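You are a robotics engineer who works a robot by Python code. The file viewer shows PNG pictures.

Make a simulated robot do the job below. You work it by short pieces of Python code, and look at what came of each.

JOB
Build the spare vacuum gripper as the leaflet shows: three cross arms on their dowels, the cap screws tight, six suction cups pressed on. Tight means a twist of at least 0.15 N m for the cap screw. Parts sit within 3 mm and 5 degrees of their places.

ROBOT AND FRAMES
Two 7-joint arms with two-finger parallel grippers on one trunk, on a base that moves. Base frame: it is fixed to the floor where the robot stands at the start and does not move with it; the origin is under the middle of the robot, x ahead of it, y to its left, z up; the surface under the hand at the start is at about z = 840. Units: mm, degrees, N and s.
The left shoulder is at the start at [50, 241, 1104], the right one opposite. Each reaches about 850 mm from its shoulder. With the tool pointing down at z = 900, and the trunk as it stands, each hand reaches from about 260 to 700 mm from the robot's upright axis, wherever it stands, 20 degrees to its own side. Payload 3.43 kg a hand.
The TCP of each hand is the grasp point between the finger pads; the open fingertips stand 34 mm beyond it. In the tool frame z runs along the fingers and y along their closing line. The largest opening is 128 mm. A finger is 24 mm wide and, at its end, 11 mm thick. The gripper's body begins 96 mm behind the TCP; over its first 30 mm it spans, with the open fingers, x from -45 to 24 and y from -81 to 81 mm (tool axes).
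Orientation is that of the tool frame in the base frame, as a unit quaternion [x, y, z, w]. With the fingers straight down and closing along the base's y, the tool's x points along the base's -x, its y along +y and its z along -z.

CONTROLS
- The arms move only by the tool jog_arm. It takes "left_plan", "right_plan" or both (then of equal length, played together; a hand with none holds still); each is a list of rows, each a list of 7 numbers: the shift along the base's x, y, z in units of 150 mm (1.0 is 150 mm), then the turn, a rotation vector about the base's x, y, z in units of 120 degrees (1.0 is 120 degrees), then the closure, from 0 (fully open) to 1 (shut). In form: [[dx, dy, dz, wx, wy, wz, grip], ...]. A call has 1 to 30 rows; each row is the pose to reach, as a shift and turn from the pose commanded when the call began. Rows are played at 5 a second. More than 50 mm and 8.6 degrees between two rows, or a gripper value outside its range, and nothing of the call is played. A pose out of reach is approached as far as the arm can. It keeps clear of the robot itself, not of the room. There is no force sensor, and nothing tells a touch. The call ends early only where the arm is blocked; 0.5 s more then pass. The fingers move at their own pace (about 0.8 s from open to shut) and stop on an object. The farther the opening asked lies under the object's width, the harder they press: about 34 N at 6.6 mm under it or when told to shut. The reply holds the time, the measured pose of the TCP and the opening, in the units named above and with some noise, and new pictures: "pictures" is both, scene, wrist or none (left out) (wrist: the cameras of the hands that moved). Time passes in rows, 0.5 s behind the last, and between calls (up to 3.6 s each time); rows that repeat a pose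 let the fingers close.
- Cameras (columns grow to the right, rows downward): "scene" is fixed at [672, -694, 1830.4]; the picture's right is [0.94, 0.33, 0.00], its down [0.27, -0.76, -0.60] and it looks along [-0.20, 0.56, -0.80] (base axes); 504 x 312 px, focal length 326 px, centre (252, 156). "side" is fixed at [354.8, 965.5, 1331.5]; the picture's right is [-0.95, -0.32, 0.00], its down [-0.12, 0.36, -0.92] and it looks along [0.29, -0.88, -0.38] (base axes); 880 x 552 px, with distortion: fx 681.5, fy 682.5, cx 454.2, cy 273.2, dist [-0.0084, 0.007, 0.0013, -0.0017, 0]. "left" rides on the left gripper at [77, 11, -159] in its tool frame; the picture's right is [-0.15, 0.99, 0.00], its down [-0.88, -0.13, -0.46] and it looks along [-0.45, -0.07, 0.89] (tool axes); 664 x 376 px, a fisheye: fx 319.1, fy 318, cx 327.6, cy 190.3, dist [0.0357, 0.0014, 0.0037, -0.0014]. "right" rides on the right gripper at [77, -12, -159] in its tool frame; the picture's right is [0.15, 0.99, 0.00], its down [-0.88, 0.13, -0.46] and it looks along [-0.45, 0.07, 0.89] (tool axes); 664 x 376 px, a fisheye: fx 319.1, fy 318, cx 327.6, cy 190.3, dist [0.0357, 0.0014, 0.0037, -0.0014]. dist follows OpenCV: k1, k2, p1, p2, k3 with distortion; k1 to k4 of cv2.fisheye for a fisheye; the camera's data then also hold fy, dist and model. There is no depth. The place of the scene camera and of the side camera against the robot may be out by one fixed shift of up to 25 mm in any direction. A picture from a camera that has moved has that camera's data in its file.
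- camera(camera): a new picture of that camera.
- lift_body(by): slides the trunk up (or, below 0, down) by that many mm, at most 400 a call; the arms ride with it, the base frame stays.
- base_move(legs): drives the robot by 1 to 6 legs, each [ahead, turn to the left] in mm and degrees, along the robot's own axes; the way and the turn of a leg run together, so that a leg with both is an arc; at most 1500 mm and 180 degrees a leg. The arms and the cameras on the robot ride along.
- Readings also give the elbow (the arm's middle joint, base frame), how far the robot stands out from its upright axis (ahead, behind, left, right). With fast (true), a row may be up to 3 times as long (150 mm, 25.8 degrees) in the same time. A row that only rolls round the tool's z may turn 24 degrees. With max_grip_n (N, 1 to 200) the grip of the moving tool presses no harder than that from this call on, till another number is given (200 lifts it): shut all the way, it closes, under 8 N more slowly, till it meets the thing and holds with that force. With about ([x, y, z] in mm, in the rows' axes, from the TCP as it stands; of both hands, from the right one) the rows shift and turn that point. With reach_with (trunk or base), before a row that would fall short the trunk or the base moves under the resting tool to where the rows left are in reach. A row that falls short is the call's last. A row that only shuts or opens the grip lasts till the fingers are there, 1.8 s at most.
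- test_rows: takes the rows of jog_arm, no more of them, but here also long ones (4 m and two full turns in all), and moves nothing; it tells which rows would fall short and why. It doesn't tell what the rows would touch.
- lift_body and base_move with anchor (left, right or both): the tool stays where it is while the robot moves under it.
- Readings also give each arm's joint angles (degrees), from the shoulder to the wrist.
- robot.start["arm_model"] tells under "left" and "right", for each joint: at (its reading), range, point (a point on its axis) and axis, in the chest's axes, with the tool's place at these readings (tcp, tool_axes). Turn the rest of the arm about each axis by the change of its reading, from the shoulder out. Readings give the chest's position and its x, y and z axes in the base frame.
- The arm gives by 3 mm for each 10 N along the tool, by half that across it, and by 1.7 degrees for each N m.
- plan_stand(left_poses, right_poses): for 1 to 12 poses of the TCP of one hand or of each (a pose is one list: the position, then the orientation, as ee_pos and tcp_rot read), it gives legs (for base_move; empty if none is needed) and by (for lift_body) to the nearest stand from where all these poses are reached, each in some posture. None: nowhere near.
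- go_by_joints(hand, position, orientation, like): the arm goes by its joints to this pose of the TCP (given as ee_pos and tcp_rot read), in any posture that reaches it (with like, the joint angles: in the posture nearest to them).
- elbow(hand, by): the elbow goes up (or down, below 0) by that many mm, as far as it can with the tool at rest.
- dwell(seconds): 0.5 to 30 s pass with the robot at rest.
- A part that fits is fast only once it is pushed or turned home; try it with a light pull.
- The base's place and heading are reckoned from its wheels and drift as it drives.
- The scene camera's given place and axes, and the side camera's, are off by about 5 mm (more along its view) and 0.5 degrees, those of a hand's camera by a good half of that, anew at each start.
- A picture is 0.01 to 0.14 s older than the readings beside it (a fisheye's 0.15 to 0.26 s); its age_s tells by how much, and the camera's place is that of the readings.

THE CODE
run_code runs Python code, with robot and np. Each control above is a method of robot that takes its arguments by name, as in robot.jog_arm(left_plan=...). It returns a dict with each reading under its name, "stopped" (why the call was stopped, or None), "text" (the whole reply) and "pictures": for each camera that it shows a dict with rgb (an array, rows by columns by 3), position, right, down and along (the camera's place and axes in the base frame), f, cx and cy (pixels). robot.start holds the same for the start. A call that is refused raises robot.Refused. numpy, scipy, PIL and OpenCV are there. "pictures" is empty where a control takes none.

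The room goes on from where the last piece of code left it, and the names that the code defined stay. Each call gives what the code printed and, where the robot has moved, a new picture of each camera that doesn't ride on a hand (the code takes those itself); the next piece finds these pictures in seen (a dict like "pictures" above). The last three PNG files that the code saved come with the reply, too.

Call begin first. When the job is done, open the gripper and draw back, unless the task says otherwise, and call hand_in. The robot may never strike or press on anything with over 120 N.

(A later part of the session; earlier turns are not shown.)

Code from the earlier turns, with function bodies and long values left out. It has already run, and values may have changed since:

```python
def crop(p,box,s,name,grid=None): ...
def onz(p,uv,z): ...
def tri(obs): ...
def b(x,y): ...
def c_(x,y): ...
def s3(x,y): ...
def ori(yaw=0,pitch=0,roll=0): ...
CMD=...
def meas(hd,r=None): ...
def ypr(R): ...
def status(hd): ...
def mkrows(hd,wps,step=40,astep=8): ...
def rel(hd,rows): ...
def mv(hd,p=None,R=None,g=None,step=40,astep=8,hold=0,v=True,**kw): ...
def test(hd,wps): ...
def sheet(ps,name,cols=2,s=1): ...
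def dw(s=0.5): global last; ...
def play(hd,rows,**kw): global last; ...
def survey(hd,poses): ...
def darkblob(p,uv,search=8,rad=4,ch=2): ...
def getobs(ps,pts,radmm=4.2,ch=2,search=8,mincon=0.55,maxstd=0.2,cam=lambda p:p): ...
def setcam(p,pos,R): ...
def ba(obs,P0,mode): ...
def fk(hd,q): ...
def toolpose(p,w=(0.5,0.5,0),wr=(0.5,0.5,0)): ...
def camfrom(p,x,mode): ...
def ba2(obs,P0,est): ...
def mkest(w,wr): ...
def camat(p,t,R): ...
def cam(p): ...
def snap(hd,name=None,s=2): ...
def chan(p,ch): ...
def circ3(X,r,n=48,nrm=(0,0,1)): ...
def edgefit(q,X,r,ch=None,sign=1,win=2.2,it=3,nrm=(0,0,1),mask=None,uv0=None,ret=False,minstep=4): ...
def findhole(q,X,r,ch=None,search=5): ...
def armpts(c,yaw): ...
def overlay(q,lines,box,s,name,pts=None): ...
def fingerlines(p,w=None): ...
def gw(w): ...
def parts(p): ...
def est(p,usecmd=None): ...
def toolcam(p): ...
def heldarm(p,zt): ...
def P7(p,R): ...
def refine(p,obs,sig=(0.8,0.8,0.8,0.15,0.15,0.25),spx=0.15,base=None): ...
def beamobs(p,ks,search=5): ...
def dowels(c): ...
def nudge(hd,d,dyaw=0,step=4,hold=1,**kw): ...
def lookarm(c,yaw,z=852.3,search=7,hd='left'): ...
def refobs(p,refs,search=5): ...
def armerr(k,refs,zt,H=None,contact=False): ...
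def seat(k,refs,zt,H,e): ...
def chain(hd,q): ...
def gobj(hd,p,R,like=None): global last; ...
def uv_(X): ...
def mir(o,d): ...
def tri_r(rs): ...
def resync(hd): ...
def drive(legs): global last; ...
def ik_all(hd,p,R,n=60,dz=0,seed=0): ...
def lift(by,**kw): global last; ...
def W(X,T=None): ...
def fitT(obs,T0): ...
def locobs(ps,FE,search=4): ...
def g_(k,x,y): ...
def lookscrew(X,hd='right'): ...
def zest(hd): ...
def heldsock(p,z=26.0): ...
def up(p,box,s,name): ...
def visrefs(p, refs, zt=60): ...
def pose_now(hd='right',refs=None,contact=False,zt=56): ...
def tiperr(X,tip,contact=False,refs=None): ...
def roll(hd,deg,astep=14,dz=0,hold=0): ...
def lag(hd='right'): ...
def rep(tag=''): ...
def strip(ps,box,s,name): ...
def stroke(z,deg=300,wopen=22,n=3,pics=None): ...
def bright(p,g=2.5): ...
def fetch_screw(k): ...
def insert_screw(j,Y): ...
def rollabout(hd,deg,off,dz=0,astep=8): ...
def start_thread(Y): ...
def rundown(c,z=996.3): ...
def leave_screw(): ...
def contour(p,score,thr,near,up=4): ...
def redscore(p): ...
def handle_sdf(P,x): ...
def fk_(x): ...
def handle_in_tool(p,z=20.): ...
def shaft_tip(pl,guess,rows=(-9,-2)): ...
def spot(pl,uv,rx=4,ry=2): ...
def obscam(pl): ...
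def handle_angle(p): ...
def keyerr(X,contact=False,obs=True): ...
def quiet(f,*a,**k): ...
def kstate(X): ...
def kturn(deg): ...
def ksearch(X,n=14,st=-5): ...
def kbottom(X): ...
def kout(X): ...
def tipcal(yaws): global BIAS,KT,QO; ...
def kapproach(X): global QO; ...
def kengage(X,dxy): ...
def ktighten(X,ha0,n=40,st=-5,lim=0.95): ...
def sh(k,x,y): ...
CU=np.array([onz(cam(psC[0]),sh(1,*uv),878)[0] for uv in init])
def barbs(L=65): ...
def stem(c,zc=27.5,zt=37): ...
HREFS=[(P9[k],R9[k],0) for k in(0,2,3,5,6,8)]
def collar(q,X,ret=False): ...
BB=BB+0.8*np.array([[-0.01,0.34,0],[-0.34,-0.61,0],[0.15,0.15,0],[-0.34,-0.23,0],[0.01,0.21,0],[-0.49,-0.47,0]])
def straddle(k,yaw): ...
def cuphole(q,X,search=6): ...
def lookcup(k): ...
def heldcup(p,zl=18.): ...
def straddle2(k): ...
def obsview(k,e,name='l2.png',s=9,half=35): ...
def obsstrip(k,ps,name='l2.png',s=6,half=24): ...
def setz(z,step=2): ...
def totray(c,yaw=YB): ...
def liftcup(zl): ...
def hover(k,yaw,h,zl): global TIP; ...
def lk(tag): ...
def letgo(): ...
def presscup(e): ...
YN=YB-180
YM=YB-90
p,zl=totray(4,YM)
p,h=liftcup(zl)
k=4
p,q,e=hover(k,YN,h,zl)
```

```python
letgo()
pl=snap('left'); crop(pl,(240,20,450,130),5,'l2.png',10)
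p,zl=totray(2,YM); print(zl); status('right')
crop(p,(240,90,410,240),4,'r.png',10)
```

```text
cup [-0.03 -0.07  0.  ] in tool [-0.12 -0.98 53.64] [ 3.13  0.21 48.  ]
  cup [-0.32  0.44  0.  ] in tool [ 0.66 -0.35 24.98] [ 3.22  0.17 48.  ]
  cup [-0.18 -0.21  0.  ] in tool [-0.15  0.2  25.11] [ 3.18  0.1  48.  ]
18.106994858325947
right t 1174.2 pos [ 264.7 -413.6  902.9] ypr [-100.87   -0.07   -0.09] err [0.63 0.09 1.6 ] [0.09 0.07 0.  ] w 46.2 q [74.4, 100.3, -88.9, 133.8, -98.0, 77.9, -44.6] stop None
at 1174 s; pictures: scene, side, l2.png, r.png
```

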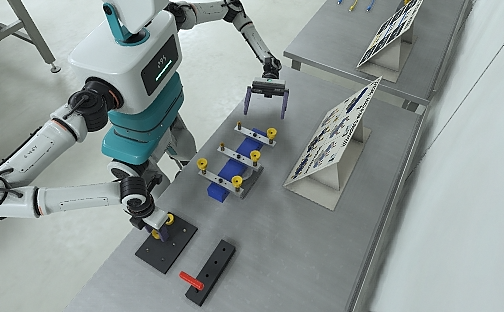

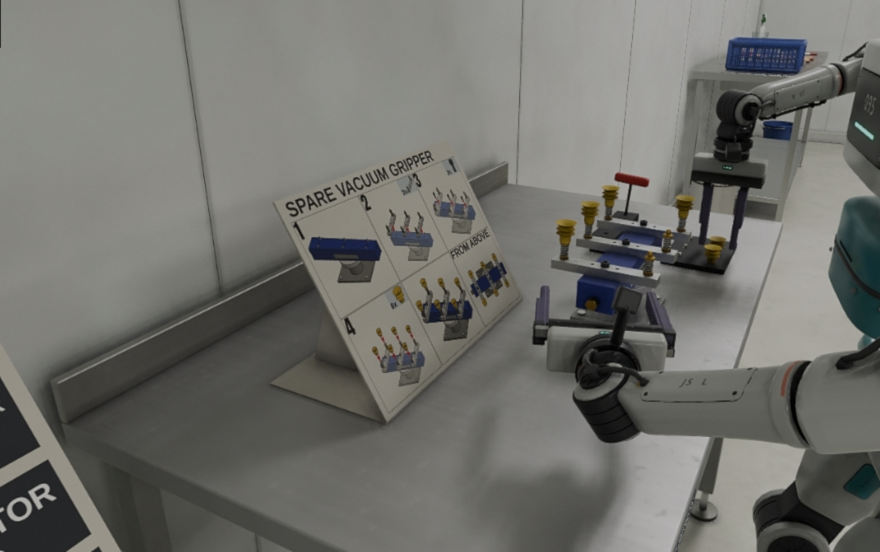

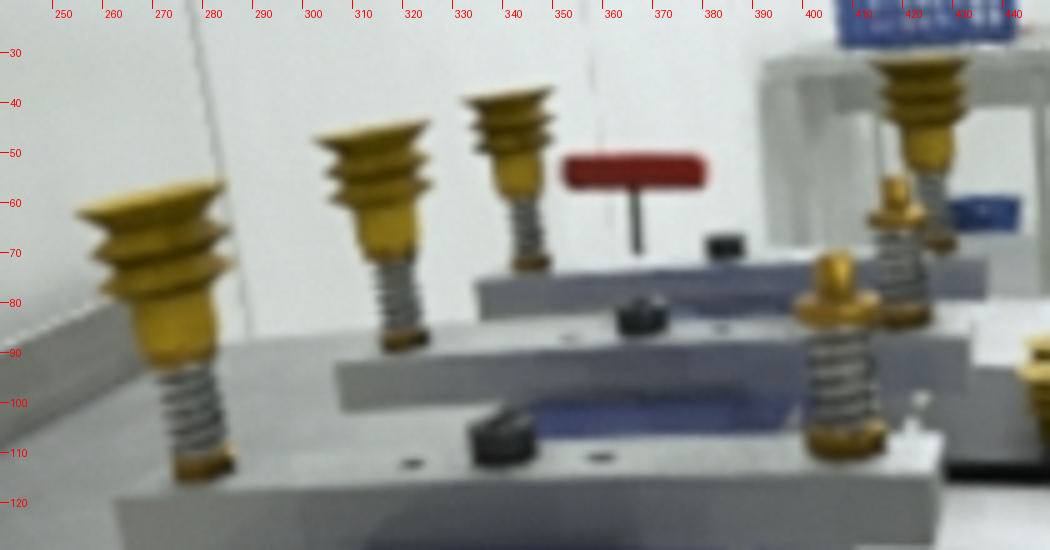

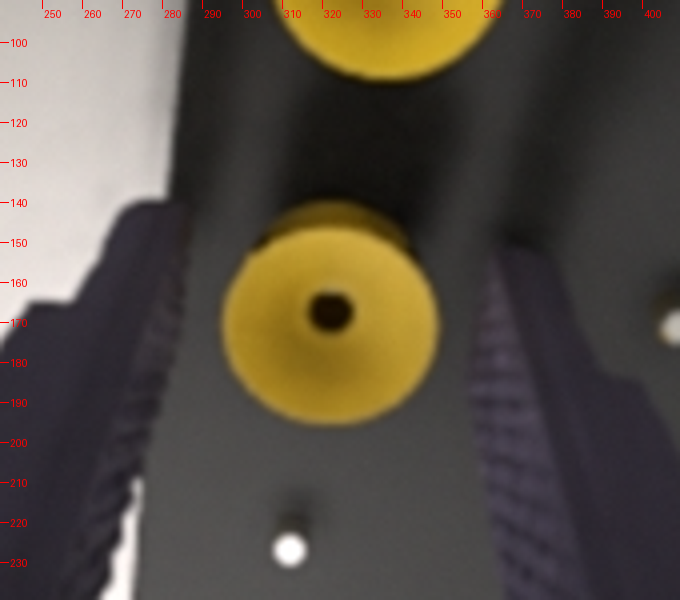

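```python
p,h=liftcup(zl)
k=2
p,q,e=hover(k,YN,h,zl); status('right')
overlay(q,stem(BB[k],26.3,35.5),(240,60,420,220),4,'r.png',pts=np.array([h_[0] for h_ in HREFS]))
pl,qo=obsview(k,e,s=10,half=28)
```

```text
w 29.9
  held hole px [322.52 167.54] tool [-0.19  0.35 25.11] [ 3.24  0.13 48.  ] lip [ 0.09  0.22 18.11] [16.03  0.09 17.  ]
  held hole px [322.53 167.59] tool [-0.22  0.35 25.11] [ 3.22  0.16 48.  ] lip [ 0.7   0.24 18.11] [15.41  0.12 17.  ]
w 29.9
  refine [ 0.19 -0.45  0.02  0.14 -0.06 -0.06] res px [ 0.14 -0.08 -0.2  -0.09  0.13  0.23  0.02 -0.01  0.05 -0.03 -0.15 -0.04]
  tip err [-0.19  0.45 14.53] tcp [ 362.07  -96.56 1058.56] ypr [169.04   0.09  -0.33]
  refine [-0.3  -0.17  0.35  0.14 -0.04 -0.02] res px [ 0.11 -0.06 -0.18 -0.13  0.12  0.15 -0.    0.13  0.05  0.03 -0.11 -0.12]
  tip err [-0.36  0.51  2.82] tcp [ 361.86  -96.52 1046.86] ypr [169.02   0.06  -0.37]
  refine [ 0.07 -0.89  0.33  0.14 -0.09 -0.  ] res px [ 0.13 -0.16 -0.26  0.    0.23  0.13  0.01  0.06 -0.02  0.07 -0.1  -0.13]
  tip err [-0.02 -0.56  2.67] tcp [ 362.18  -97.6  1046.71] ypr [169.03   0.04  -0.38]
  held hole px [322.53 167.56] tool [-0.2   0.35 25.11] [ 3.33  0.21 48.  ] lip [ 0.5   0.01 18.11] [15.23  0.19 17.  ]
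right t 1187.6 pos [ 361.2  -96.2 1045.9] ypr [168.98   0.14  -0.22] err [-1.32  1.02 -0.91] [ 0.24  0.09 -0.14] w 29.9 q [103.5, 30.3, -88.0, 114.4, -75.6, 92.9, 95.7] stop None
at 1188 s; pictures: scene, side, r.png, l2.png
```

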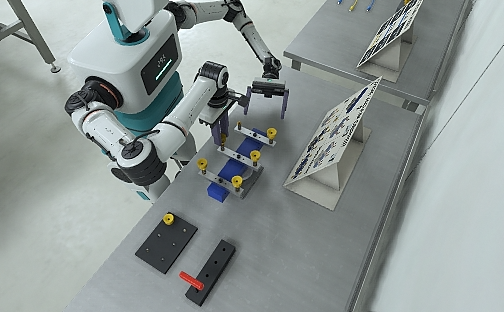

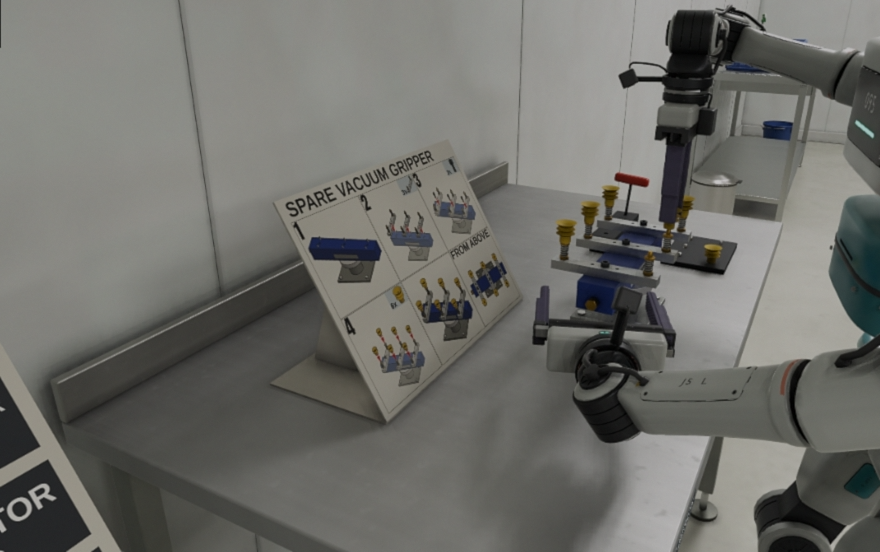

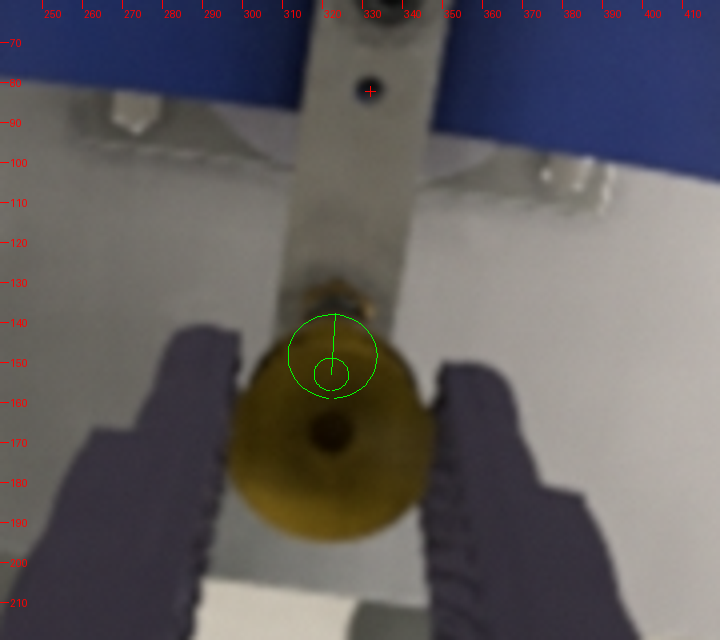

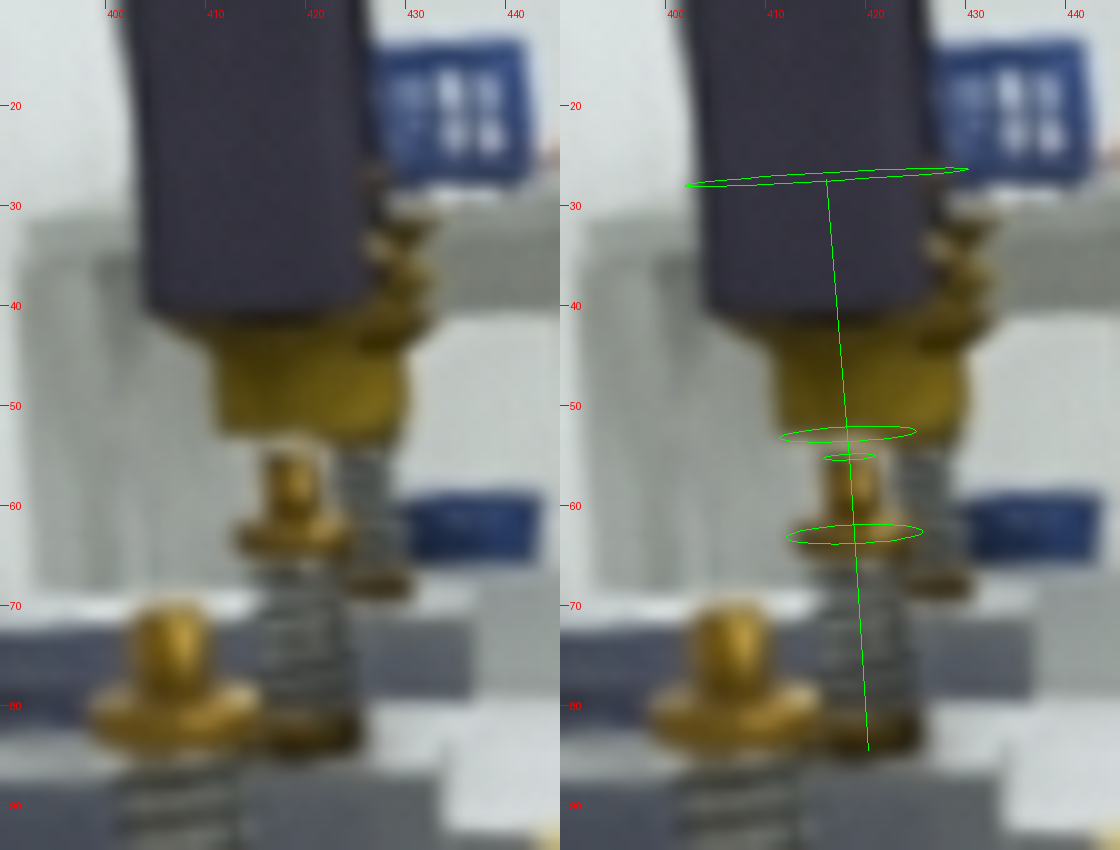

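```python
ok=presscup(e)
```

```text
in 2.5 e [ 0.03 -0.6  -2.3 ] hole [-0.08  0.21] z [1041.15 1041.9  1041.64] w 29.9 chest 1195.2
in 5.5 e [ 0.05 -0.56 -5.21] hole [-0.11  0.2 ] z [1038.17 1038.6  1038.64] w 29.9 chest 1195.2
in 7.5 e [ 0.06 -0.52 -7.32] hole [-0.27  0.4 ] z [1035.93 1036.   1036.64] w 29.9 chest 1195.2
in 9.5 e [-0.12 -0.04 -7.33] hole [-0.25  0.29] z [1036.75 1035.8  1034.64] w 29.9 chest 1196.4
in 12.0 e [-0.07 -0.05 -7.27] hole [-0.27  0.23] z [1036.81 1035.8  1032.14] w 29.9 chest 1196.4
in 15.0 e [ 0.02  0.01 -7.33] hole [-0.26  0.37] z [1036.57 1035.8  1029.14] w 29.9 chest 1196.4
neutral e [-0.01  0.   -7.34] hole [-0.25  0.14] z [1037.64 1035.8  1035.94] w 29.9 chest 1196.4
seat cmd z 1036.8035633954028
pull 1.0 e [-0.14 -0.11 -7.42] hole [-0.2   0.07] z [1036.49 1035.8  1037.8 ] w 29.9 chest 1195.8
pull 1.6 e [-0.16 -0.07 -7.37] hole [-0.27  0.31] z [1036.66 1035.8  1038.4 ] w 29.9 chest 1195.8
pull 2.2 e [-0.16 -0.13 -7.41] hole [-0.3   0.29] z [1036.61 1035.8  1039.  ] w 29.9 chest 1195.8
rest e [-0.16 -0.12 -7.39] hole [-0.17  0.22] z [1036.11 1035.8  1036.1 ] w 29.9 chest 1195.8
ok True
at 1202 s; pictures: scene, side, l2.png
```

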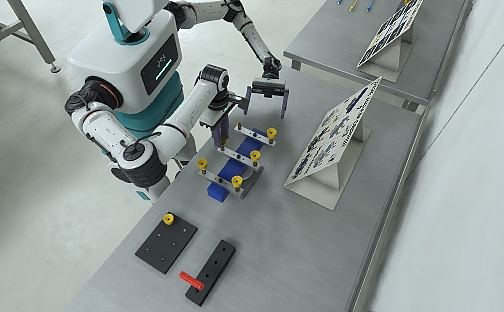

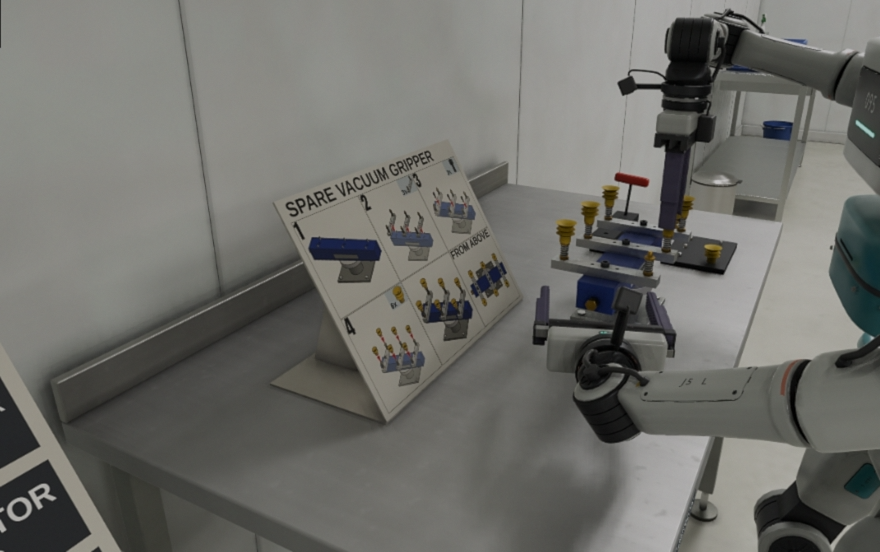

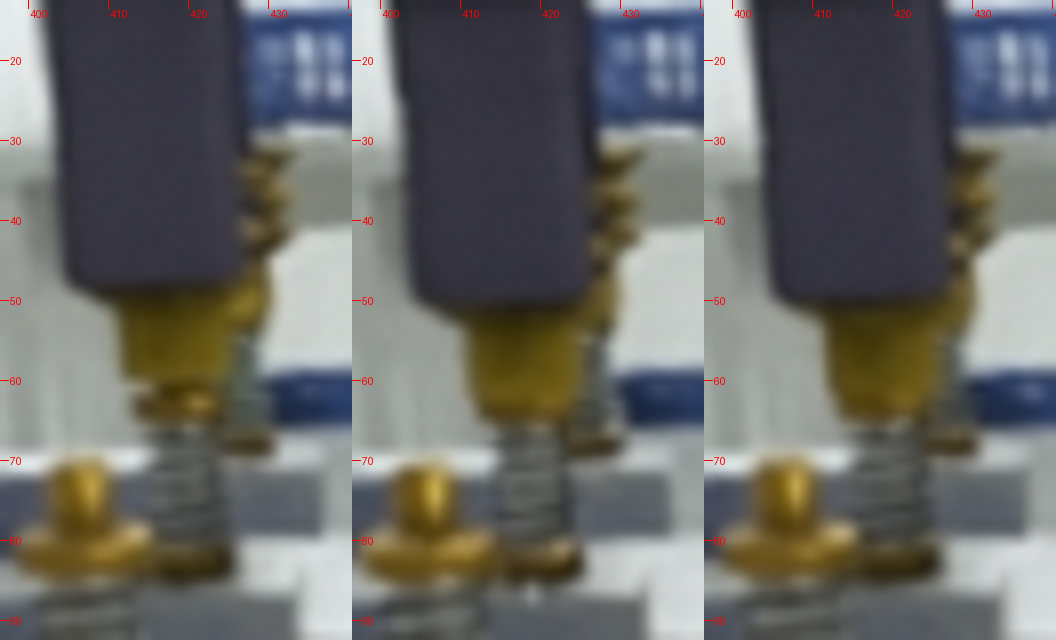

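```python
letgo()
pl=snap('left'); crop(pl,(240,20,450,130),5,'l2.png',10)
p,zl=totray(0,YM); print(zl); status('right')
crop(p,(240,90,410,240),4,'r.png',10)
```

```text
cup [-0.39  0.2   0.  ] in tool [-0.23 -1.37 53.42] [ 3.28  0.19 48.  ]
  cup [ 0.5  -0.52  0.  ] in tool [-1.2   1.07 25.35] [ 3.4   0.12 48.  ]
  cup [ 0.47 -0.41  0.  ] in tool [-0.02  0.55 24.96] [ 3.32  0.11 48.  ]
17.959419161025494
right t 1214.7 pos [ 274.9 -360.1  900.7] ypr [-100.96    0.09   -0.07] err [ 0.13  0.88 -0.6 ] [-0.07  0.09 -0.08] w 45.8 q [74.3, 91.0, -87.5, 137.8, -99.8, 81.0, -31.5] stop None
at 1215 s; pictures: scene, side, l2.png, r.png
```

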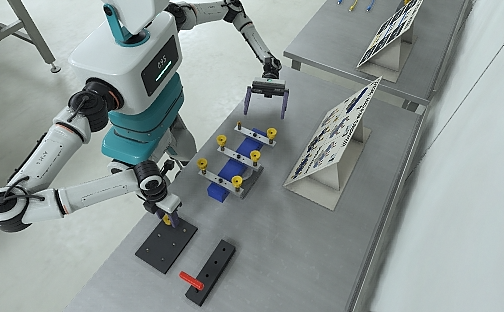

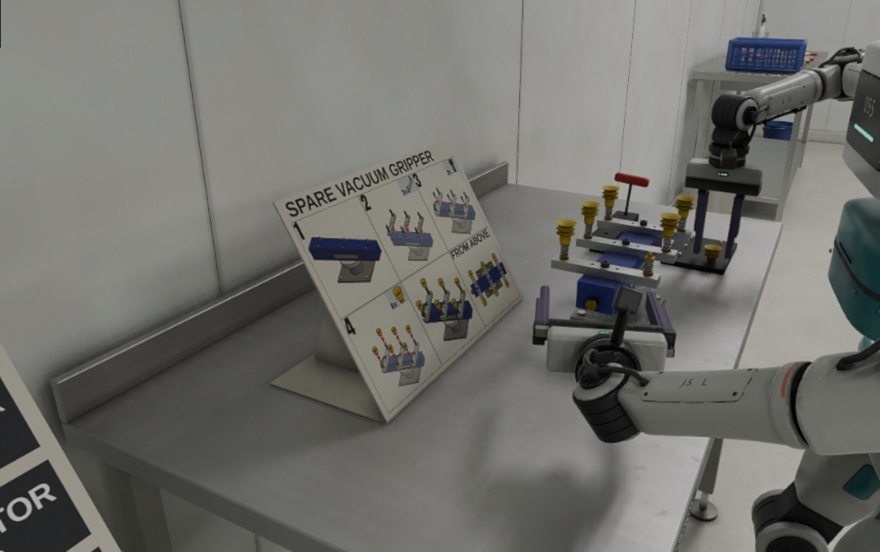

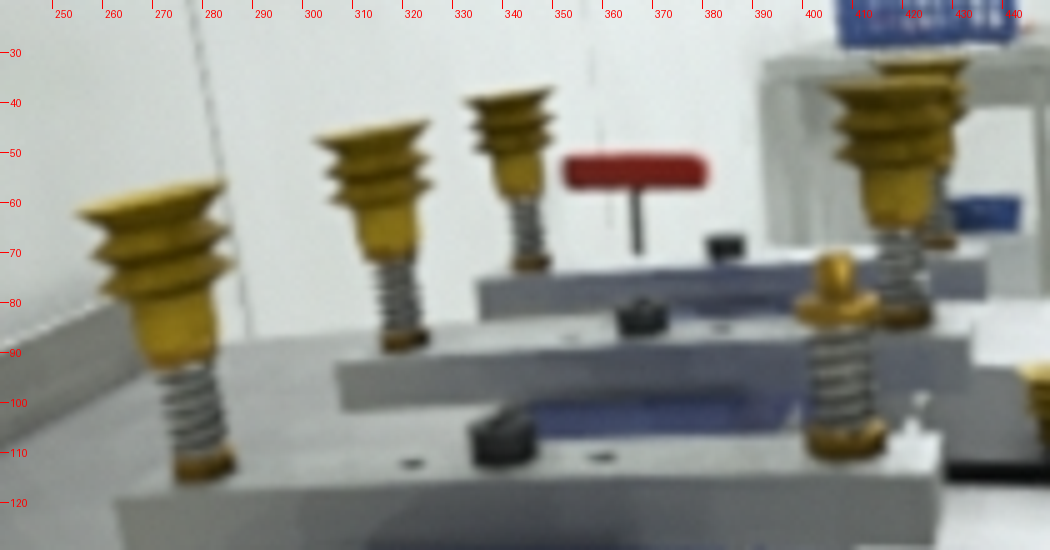

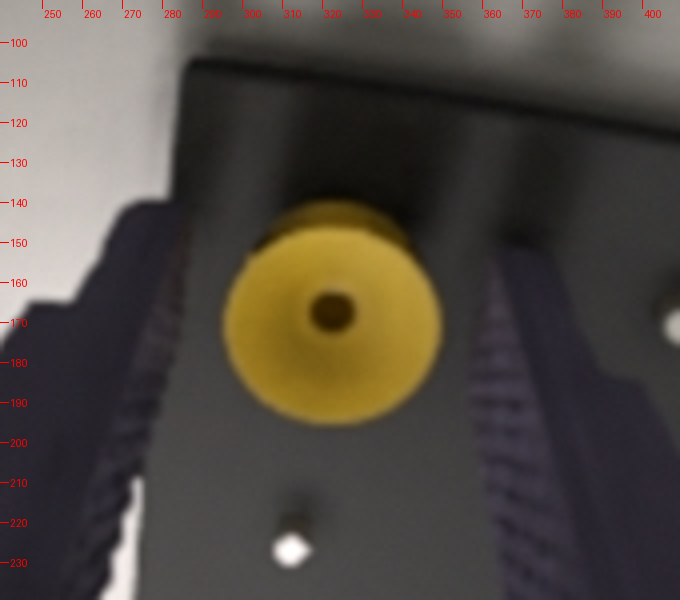

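```python
p,h=liftcup(zl)
k=0
p,q,e=hover(k,YN,h,zl); status('right')
overlay(q,stem(BB[k],26.3,35.5),(240,60,420,220),4,'r.png',pts=np.array([h_[0] for h_ in HREFS]))
pl,qo=obsview(k,e,s=10,half=28)
```

```text
w 30.2
  held hole px [322.49 167.39] tool [-0.03  0.31 24.96] [ 3.36  0.21 48.  ] lip [ 0.21  0.16 17.96] [15.95  0.1  17.  ]
  held hole px [322.33 167.34] tool [-0.01  0.2  24.96] [ 3.25  0.16 48.  ] lip [ 0.37  0.1  17.96] [16.1   0.13 17.  ]
w 30.2
  refine [-0.21 -0.1   1.    0.15 -0.03 -0.04] res px [ 0.04  0.04 -0.13 -0.16  0.16  0.21  0.03  0.03 -0.06 -0.13 -0.06  0.02]
  tip err [-0.1   0.38 15.12] tcp [ 383.07   10.9  1059.01] ypr [169.1   -0.12  -0.34]
  refine [-0.22 -0.04  0.79  0.21 -0.01 -0.05] res px [ 0.12  0.09 -0.18 -0.21  0.08  0.12  0.1   0.09 -0.01  0.   -0.14 -0.1 ]
  tip err [0.09 0.49 2.39] tcp [ 383.27   10.93 1046.28] ypr [169.09  -0.08  -0.43]
  held hole px [321.94 167.4 ] tool [-0.09 -0.03 24.96] [ 3.34  0.43 48.  ] lip [ 0.51  0.15 17.96] [15.24  0.07 17.  ]
right t 1227.4 pos [ 383.9   11.8 1045.1] ypr [169.09  -0.09  -0.24] err [ 0.54  1.21 -0.97] [ 0.22 -0.14 -0.03] w 30.2 q [105.8, 9.8, -91.2, 96.0, -74.5, 89.7, 96.9] stop None
at 1227 s; pictures: scene, side, r.png, l2.png
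```

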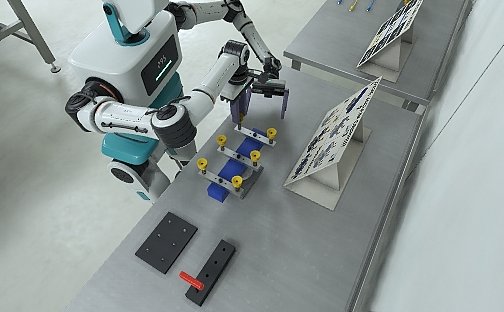

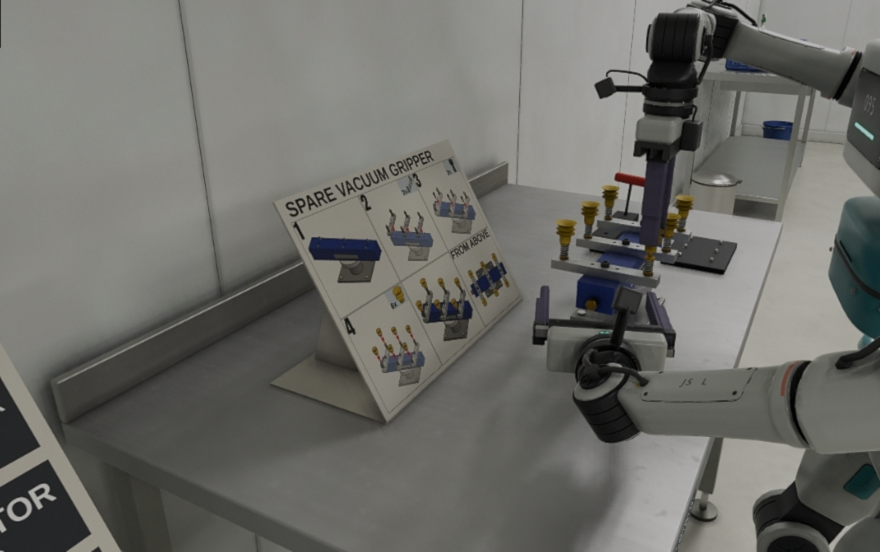

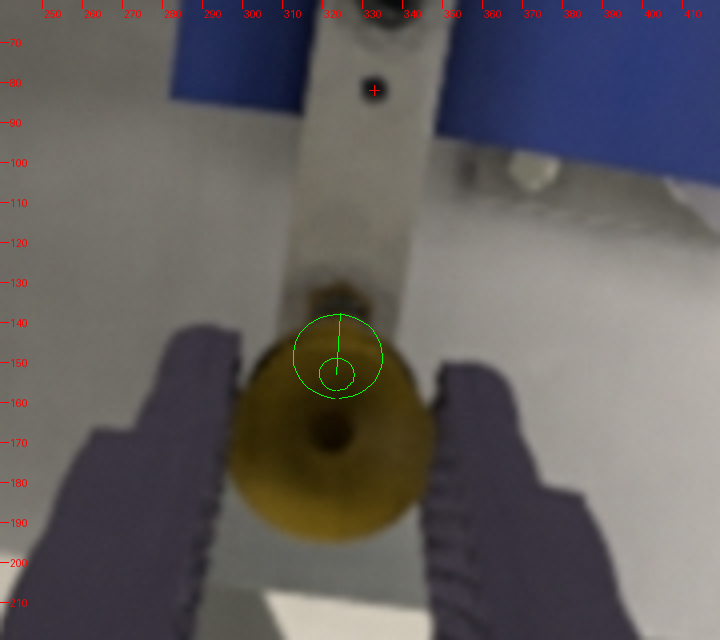

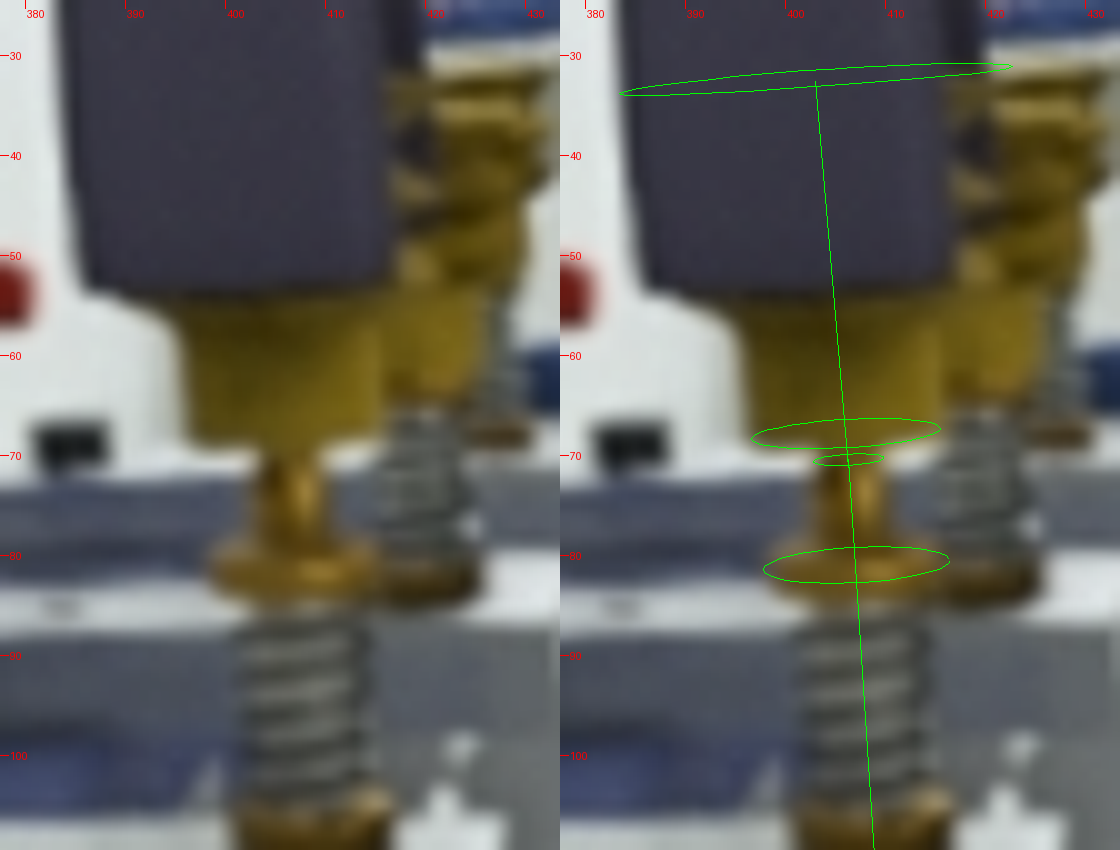

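```python
ok=presscup(e)
```

```text
in 2.5 e [ 0.4   0.1  -1.75] hole [0.12 0.11] z [1041.89 1041.   1041.18] w 30.2 chest 1193.4
in 5.5 e [-0.14 -0.12 -4.58] hole [0.08 0.15] z [1039.22 1038.6  1038.18] w 30.2 chest 1193.4
in 7.5 e [-0.13  0.01 -6.84] hole [0.02 0.32] z [1036.83 1035.9  1036.18] w 30.2 chest 1193.4
in 9.5 e [ 0.09 -0.16 -6.74] hole [-0.   0.2] z [1036.6  1035.9  1034.18] w 30.2 chest 1193.4
in 12.0 e [ 0.09 -0.23 -6.94] hole [-0.17 -0.04] z [1035.48 1035.9  1031.68] w 30.2 chest 1192.3
in 15.0 e [ 0.18 -0.11 -6.86] hole [0.08 0.22] z [1035.38 1035.9  1028.68] w 30.2 chest 1192.3
neutral e [ 0.11 -0.16 -6.97] hole [0.   0.22] z [1035.26 1035.9  1035.48] w 30.2 chest 1192.2
seat cmd z 1036.708388407226
pull 1.0 e [ 0.11 -0.1  -6.83] hole [-0.08  0.35] z [1036.86 1035.9  1037.71] w 30.2 chest 1193.8
pull 1.6 e [ 0.04 -0.11 -6.81] hole [-0.2   0.28] z [1036.86 1035.9  1038.31] w 30.2 chest 1193.8
pull 2.2 e [ 0.07 -0.08 -6.81] hole [-0.1   0.16] z [1036.86 1035.9  1038.91] w 30.2 chest 1193.8
rest e [ 0.07 -0.11 -6.75] hole [-0.08  0.2 ] z [1036.98 1035.9  1036.01] w 30.2 chest 1193.9
ok True
at 1242 s; pictures: scene, side, l2.png
```

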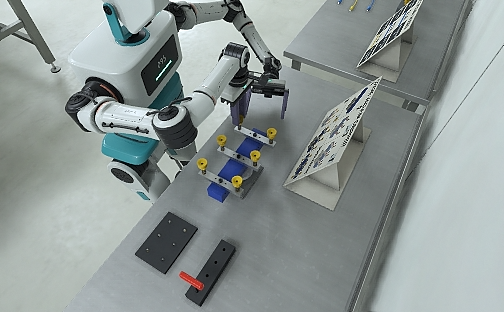

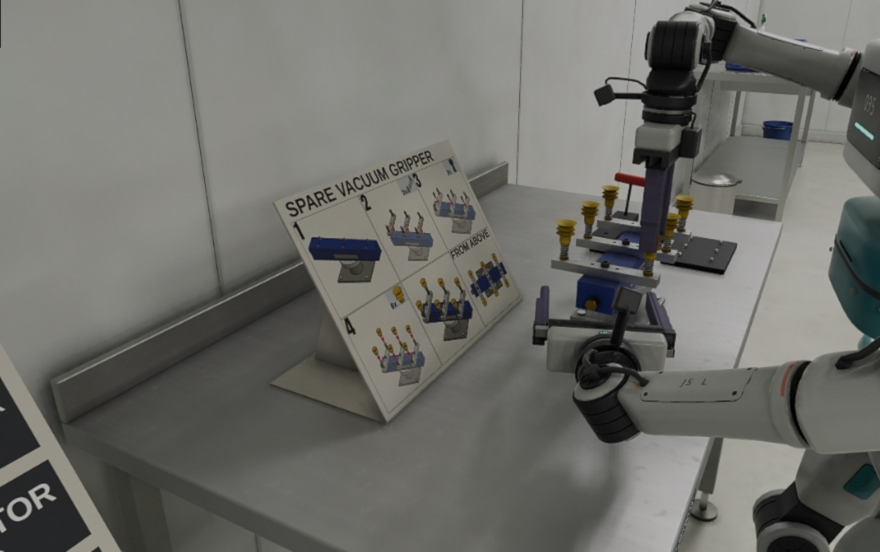

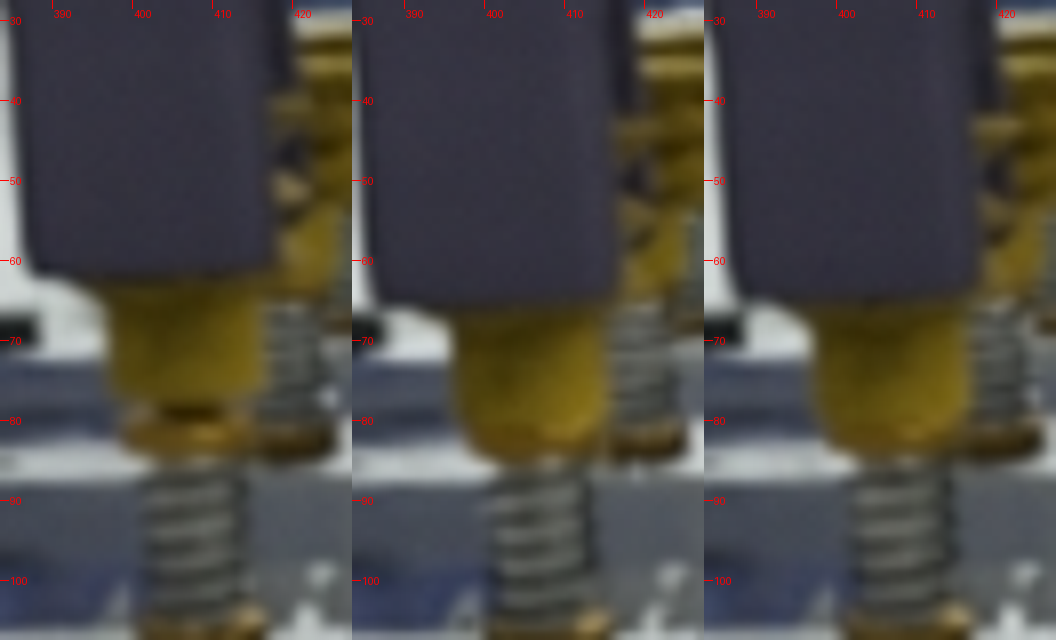

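```python
letgo()
mv('right',(400,-105,1120),ori(YN),step=25,hold=1);dw(0.6)
p,t,R=pose_now('right'); q=camat(p,t,R)
crop(p,(0,0,664,376),2,'r.png',50)
for k_ in range(6):
    X=BB[k_]+[0,0,35.5-7.4+23.3]
    try:
        e_=cuphole(q,X); print(k_,np.round(onz(q,e_[0],X[2])[0]-X,2),np.round(e_[1:],2))
    except Exception as ex: print(k_,'not seen',ex)
pl=snap('left'); qo=quiet(obscam,pl)
overlay(qo,[circ3(BB[k_]+[0,0,58.3],16) for k_ in range(6)],(240,20,450,130),6,'l2.png')
s=robot.camera(camera='side')['pictures']['side']; crop(s,(520,160,760,330),5,'s.png')
```

```text
right t 1247.9 pos [ 401.3 -103.5 1120.8] ypr [169.1   -0.22  -0.14] err [1.3 1.5 0.8] [ 0.09 -0.24 -0.02] w 48.0 q [111.1, 28.2, -85.4, 100.8, -68.8, 100.3, 86.2] stop None
  refine [ 0.2  -0.27  0.55  0.12 -0.06 -0.05] res px [ 0.05 -0.09 -0.21 -0.06  0.09  0.16  0.13  0.05  0.1  -0.09 -0.18  0.02]
0 [-0.02  0.12  0.  ] [ 2.7   0.08 48.  ]
1 [0.02 0.11 0.  ] [ 3.11  0.09 48.  ]
2 [-0.09  0.    0.  ] [ 2.8   0.09 48.  ]
3 [ 0.22 -0.2   0.  ] [ 3.13  0.15 48.  ]
4 [0.14 0.03 0.  ] [ 2.55  0.1  48.  ]
5 [-0.02 -0.31  0.  ] [ 2.85  0.07 48.  ]
at 1248 s; pictures: scene, side, r.png, l2.png, s.png
```

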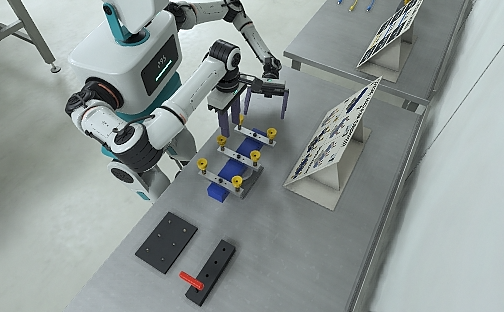

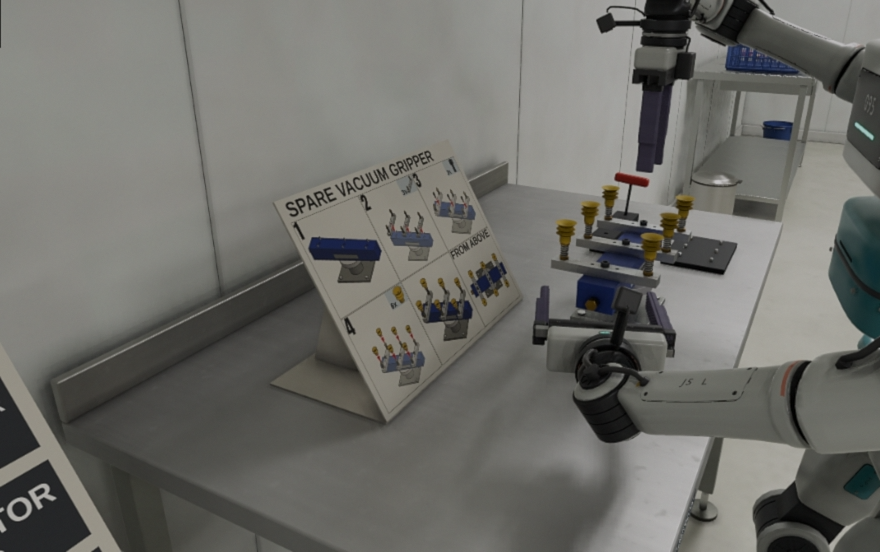

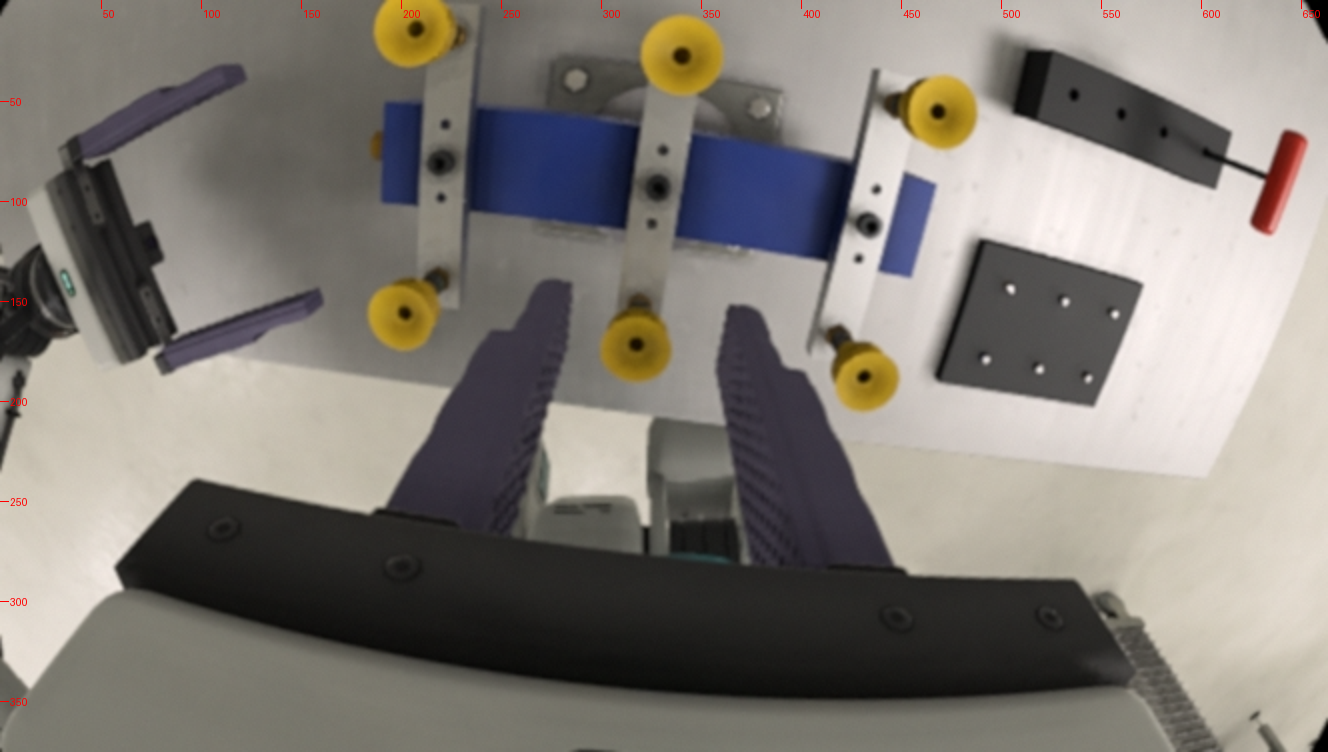

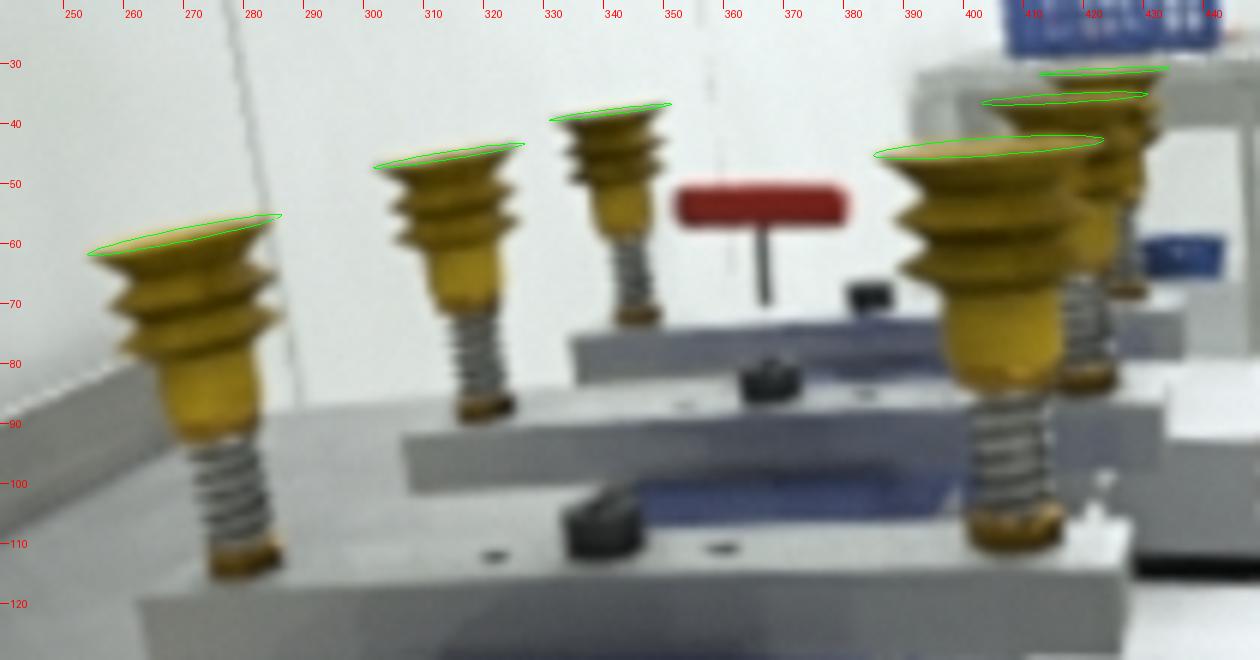

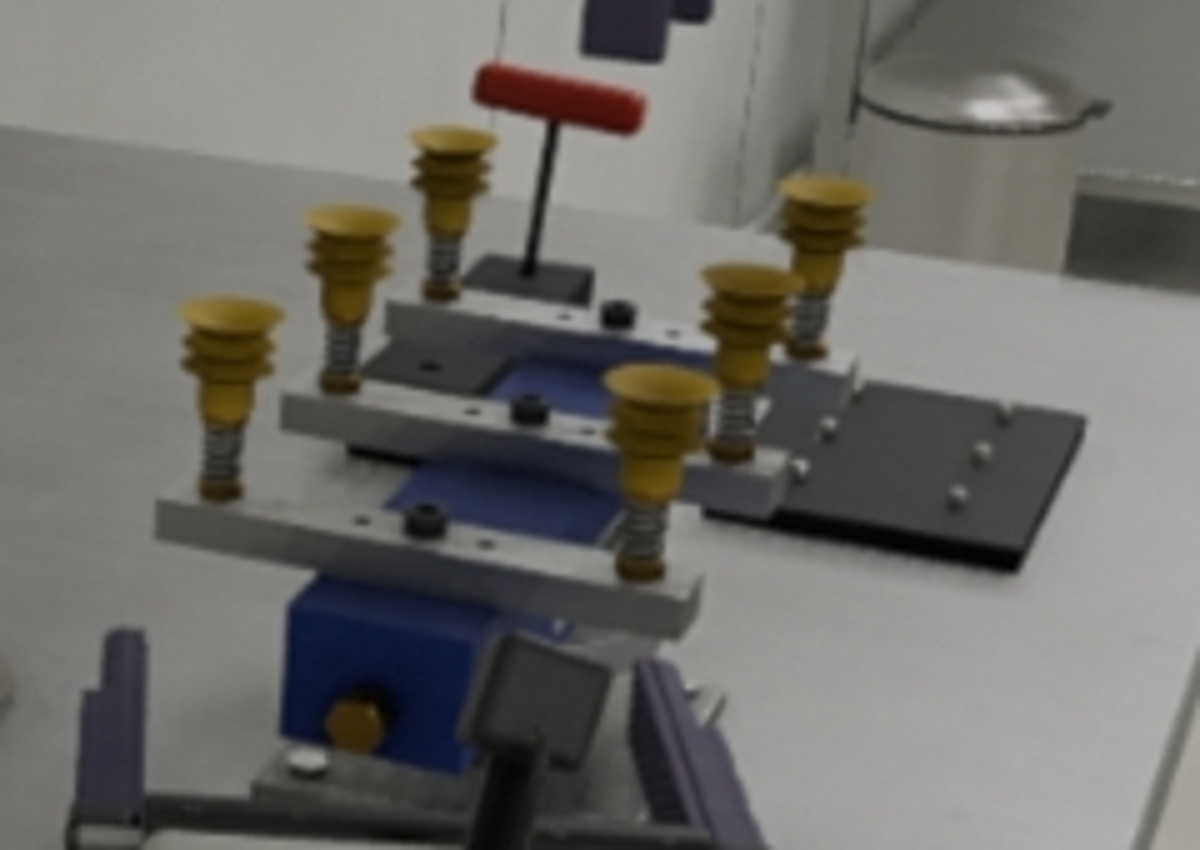

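```python
test('right',[((350,-370,1120),ori(YM))])
assert mv('right',(350,-370,1120),ori(YM),step=25,v=False)
mv('right',g=0.0,hold=3)
L0=CMD['left'][0].copy()
test('left',[(L0+[-8,45,10],CMD['left'][1]),((410,240,1000),ori(100,-45)),((400,300,1060),ori(100,0))])
assert mv('left',L0+[-8,45,10],step=15,v=False)
assert mv('left',(410,240,1000),ori(100,-45),step=20,astep=6,v=False)
mv('left',(400,300,1060),ori(100,0),step=20,astep=6,hold=1); dw(2)
s=robot.camera(camera='side')['pictures']['side']; crop(s,(500,150,780,380),4,'s.png')
s=robot.camera(camera='scene')['pictures']['scene']; crop(s,(110,60,400,312),4,'sc.png')
```

```text
every row is in reach
right t 1253.2 pos [ 349.7 -369.5 1118.5] ypr [-100.71    0.02   -0.16] err [-0.3  0.5 -1.5] [0.02 0.16 0.17] w 128.1 q [105.9, 74.2, -76.4, 114.7, -72.7, 114.1, -34.5] stop None
every row is in reach
left t 1259.3 pos [ 400.2  298.9 1059.3] ypr [100.23  -0.25  -0.06] err [ 0.2 -1.1 -0.7] [-0.24 -0.1   0.23] w 127.9 q [102.4, 66.0, -86.5, 111.9, -79.5, 101.5, -32.6] stop None
at 1261 s; pictures: scene, side, s.png, sc.png
```

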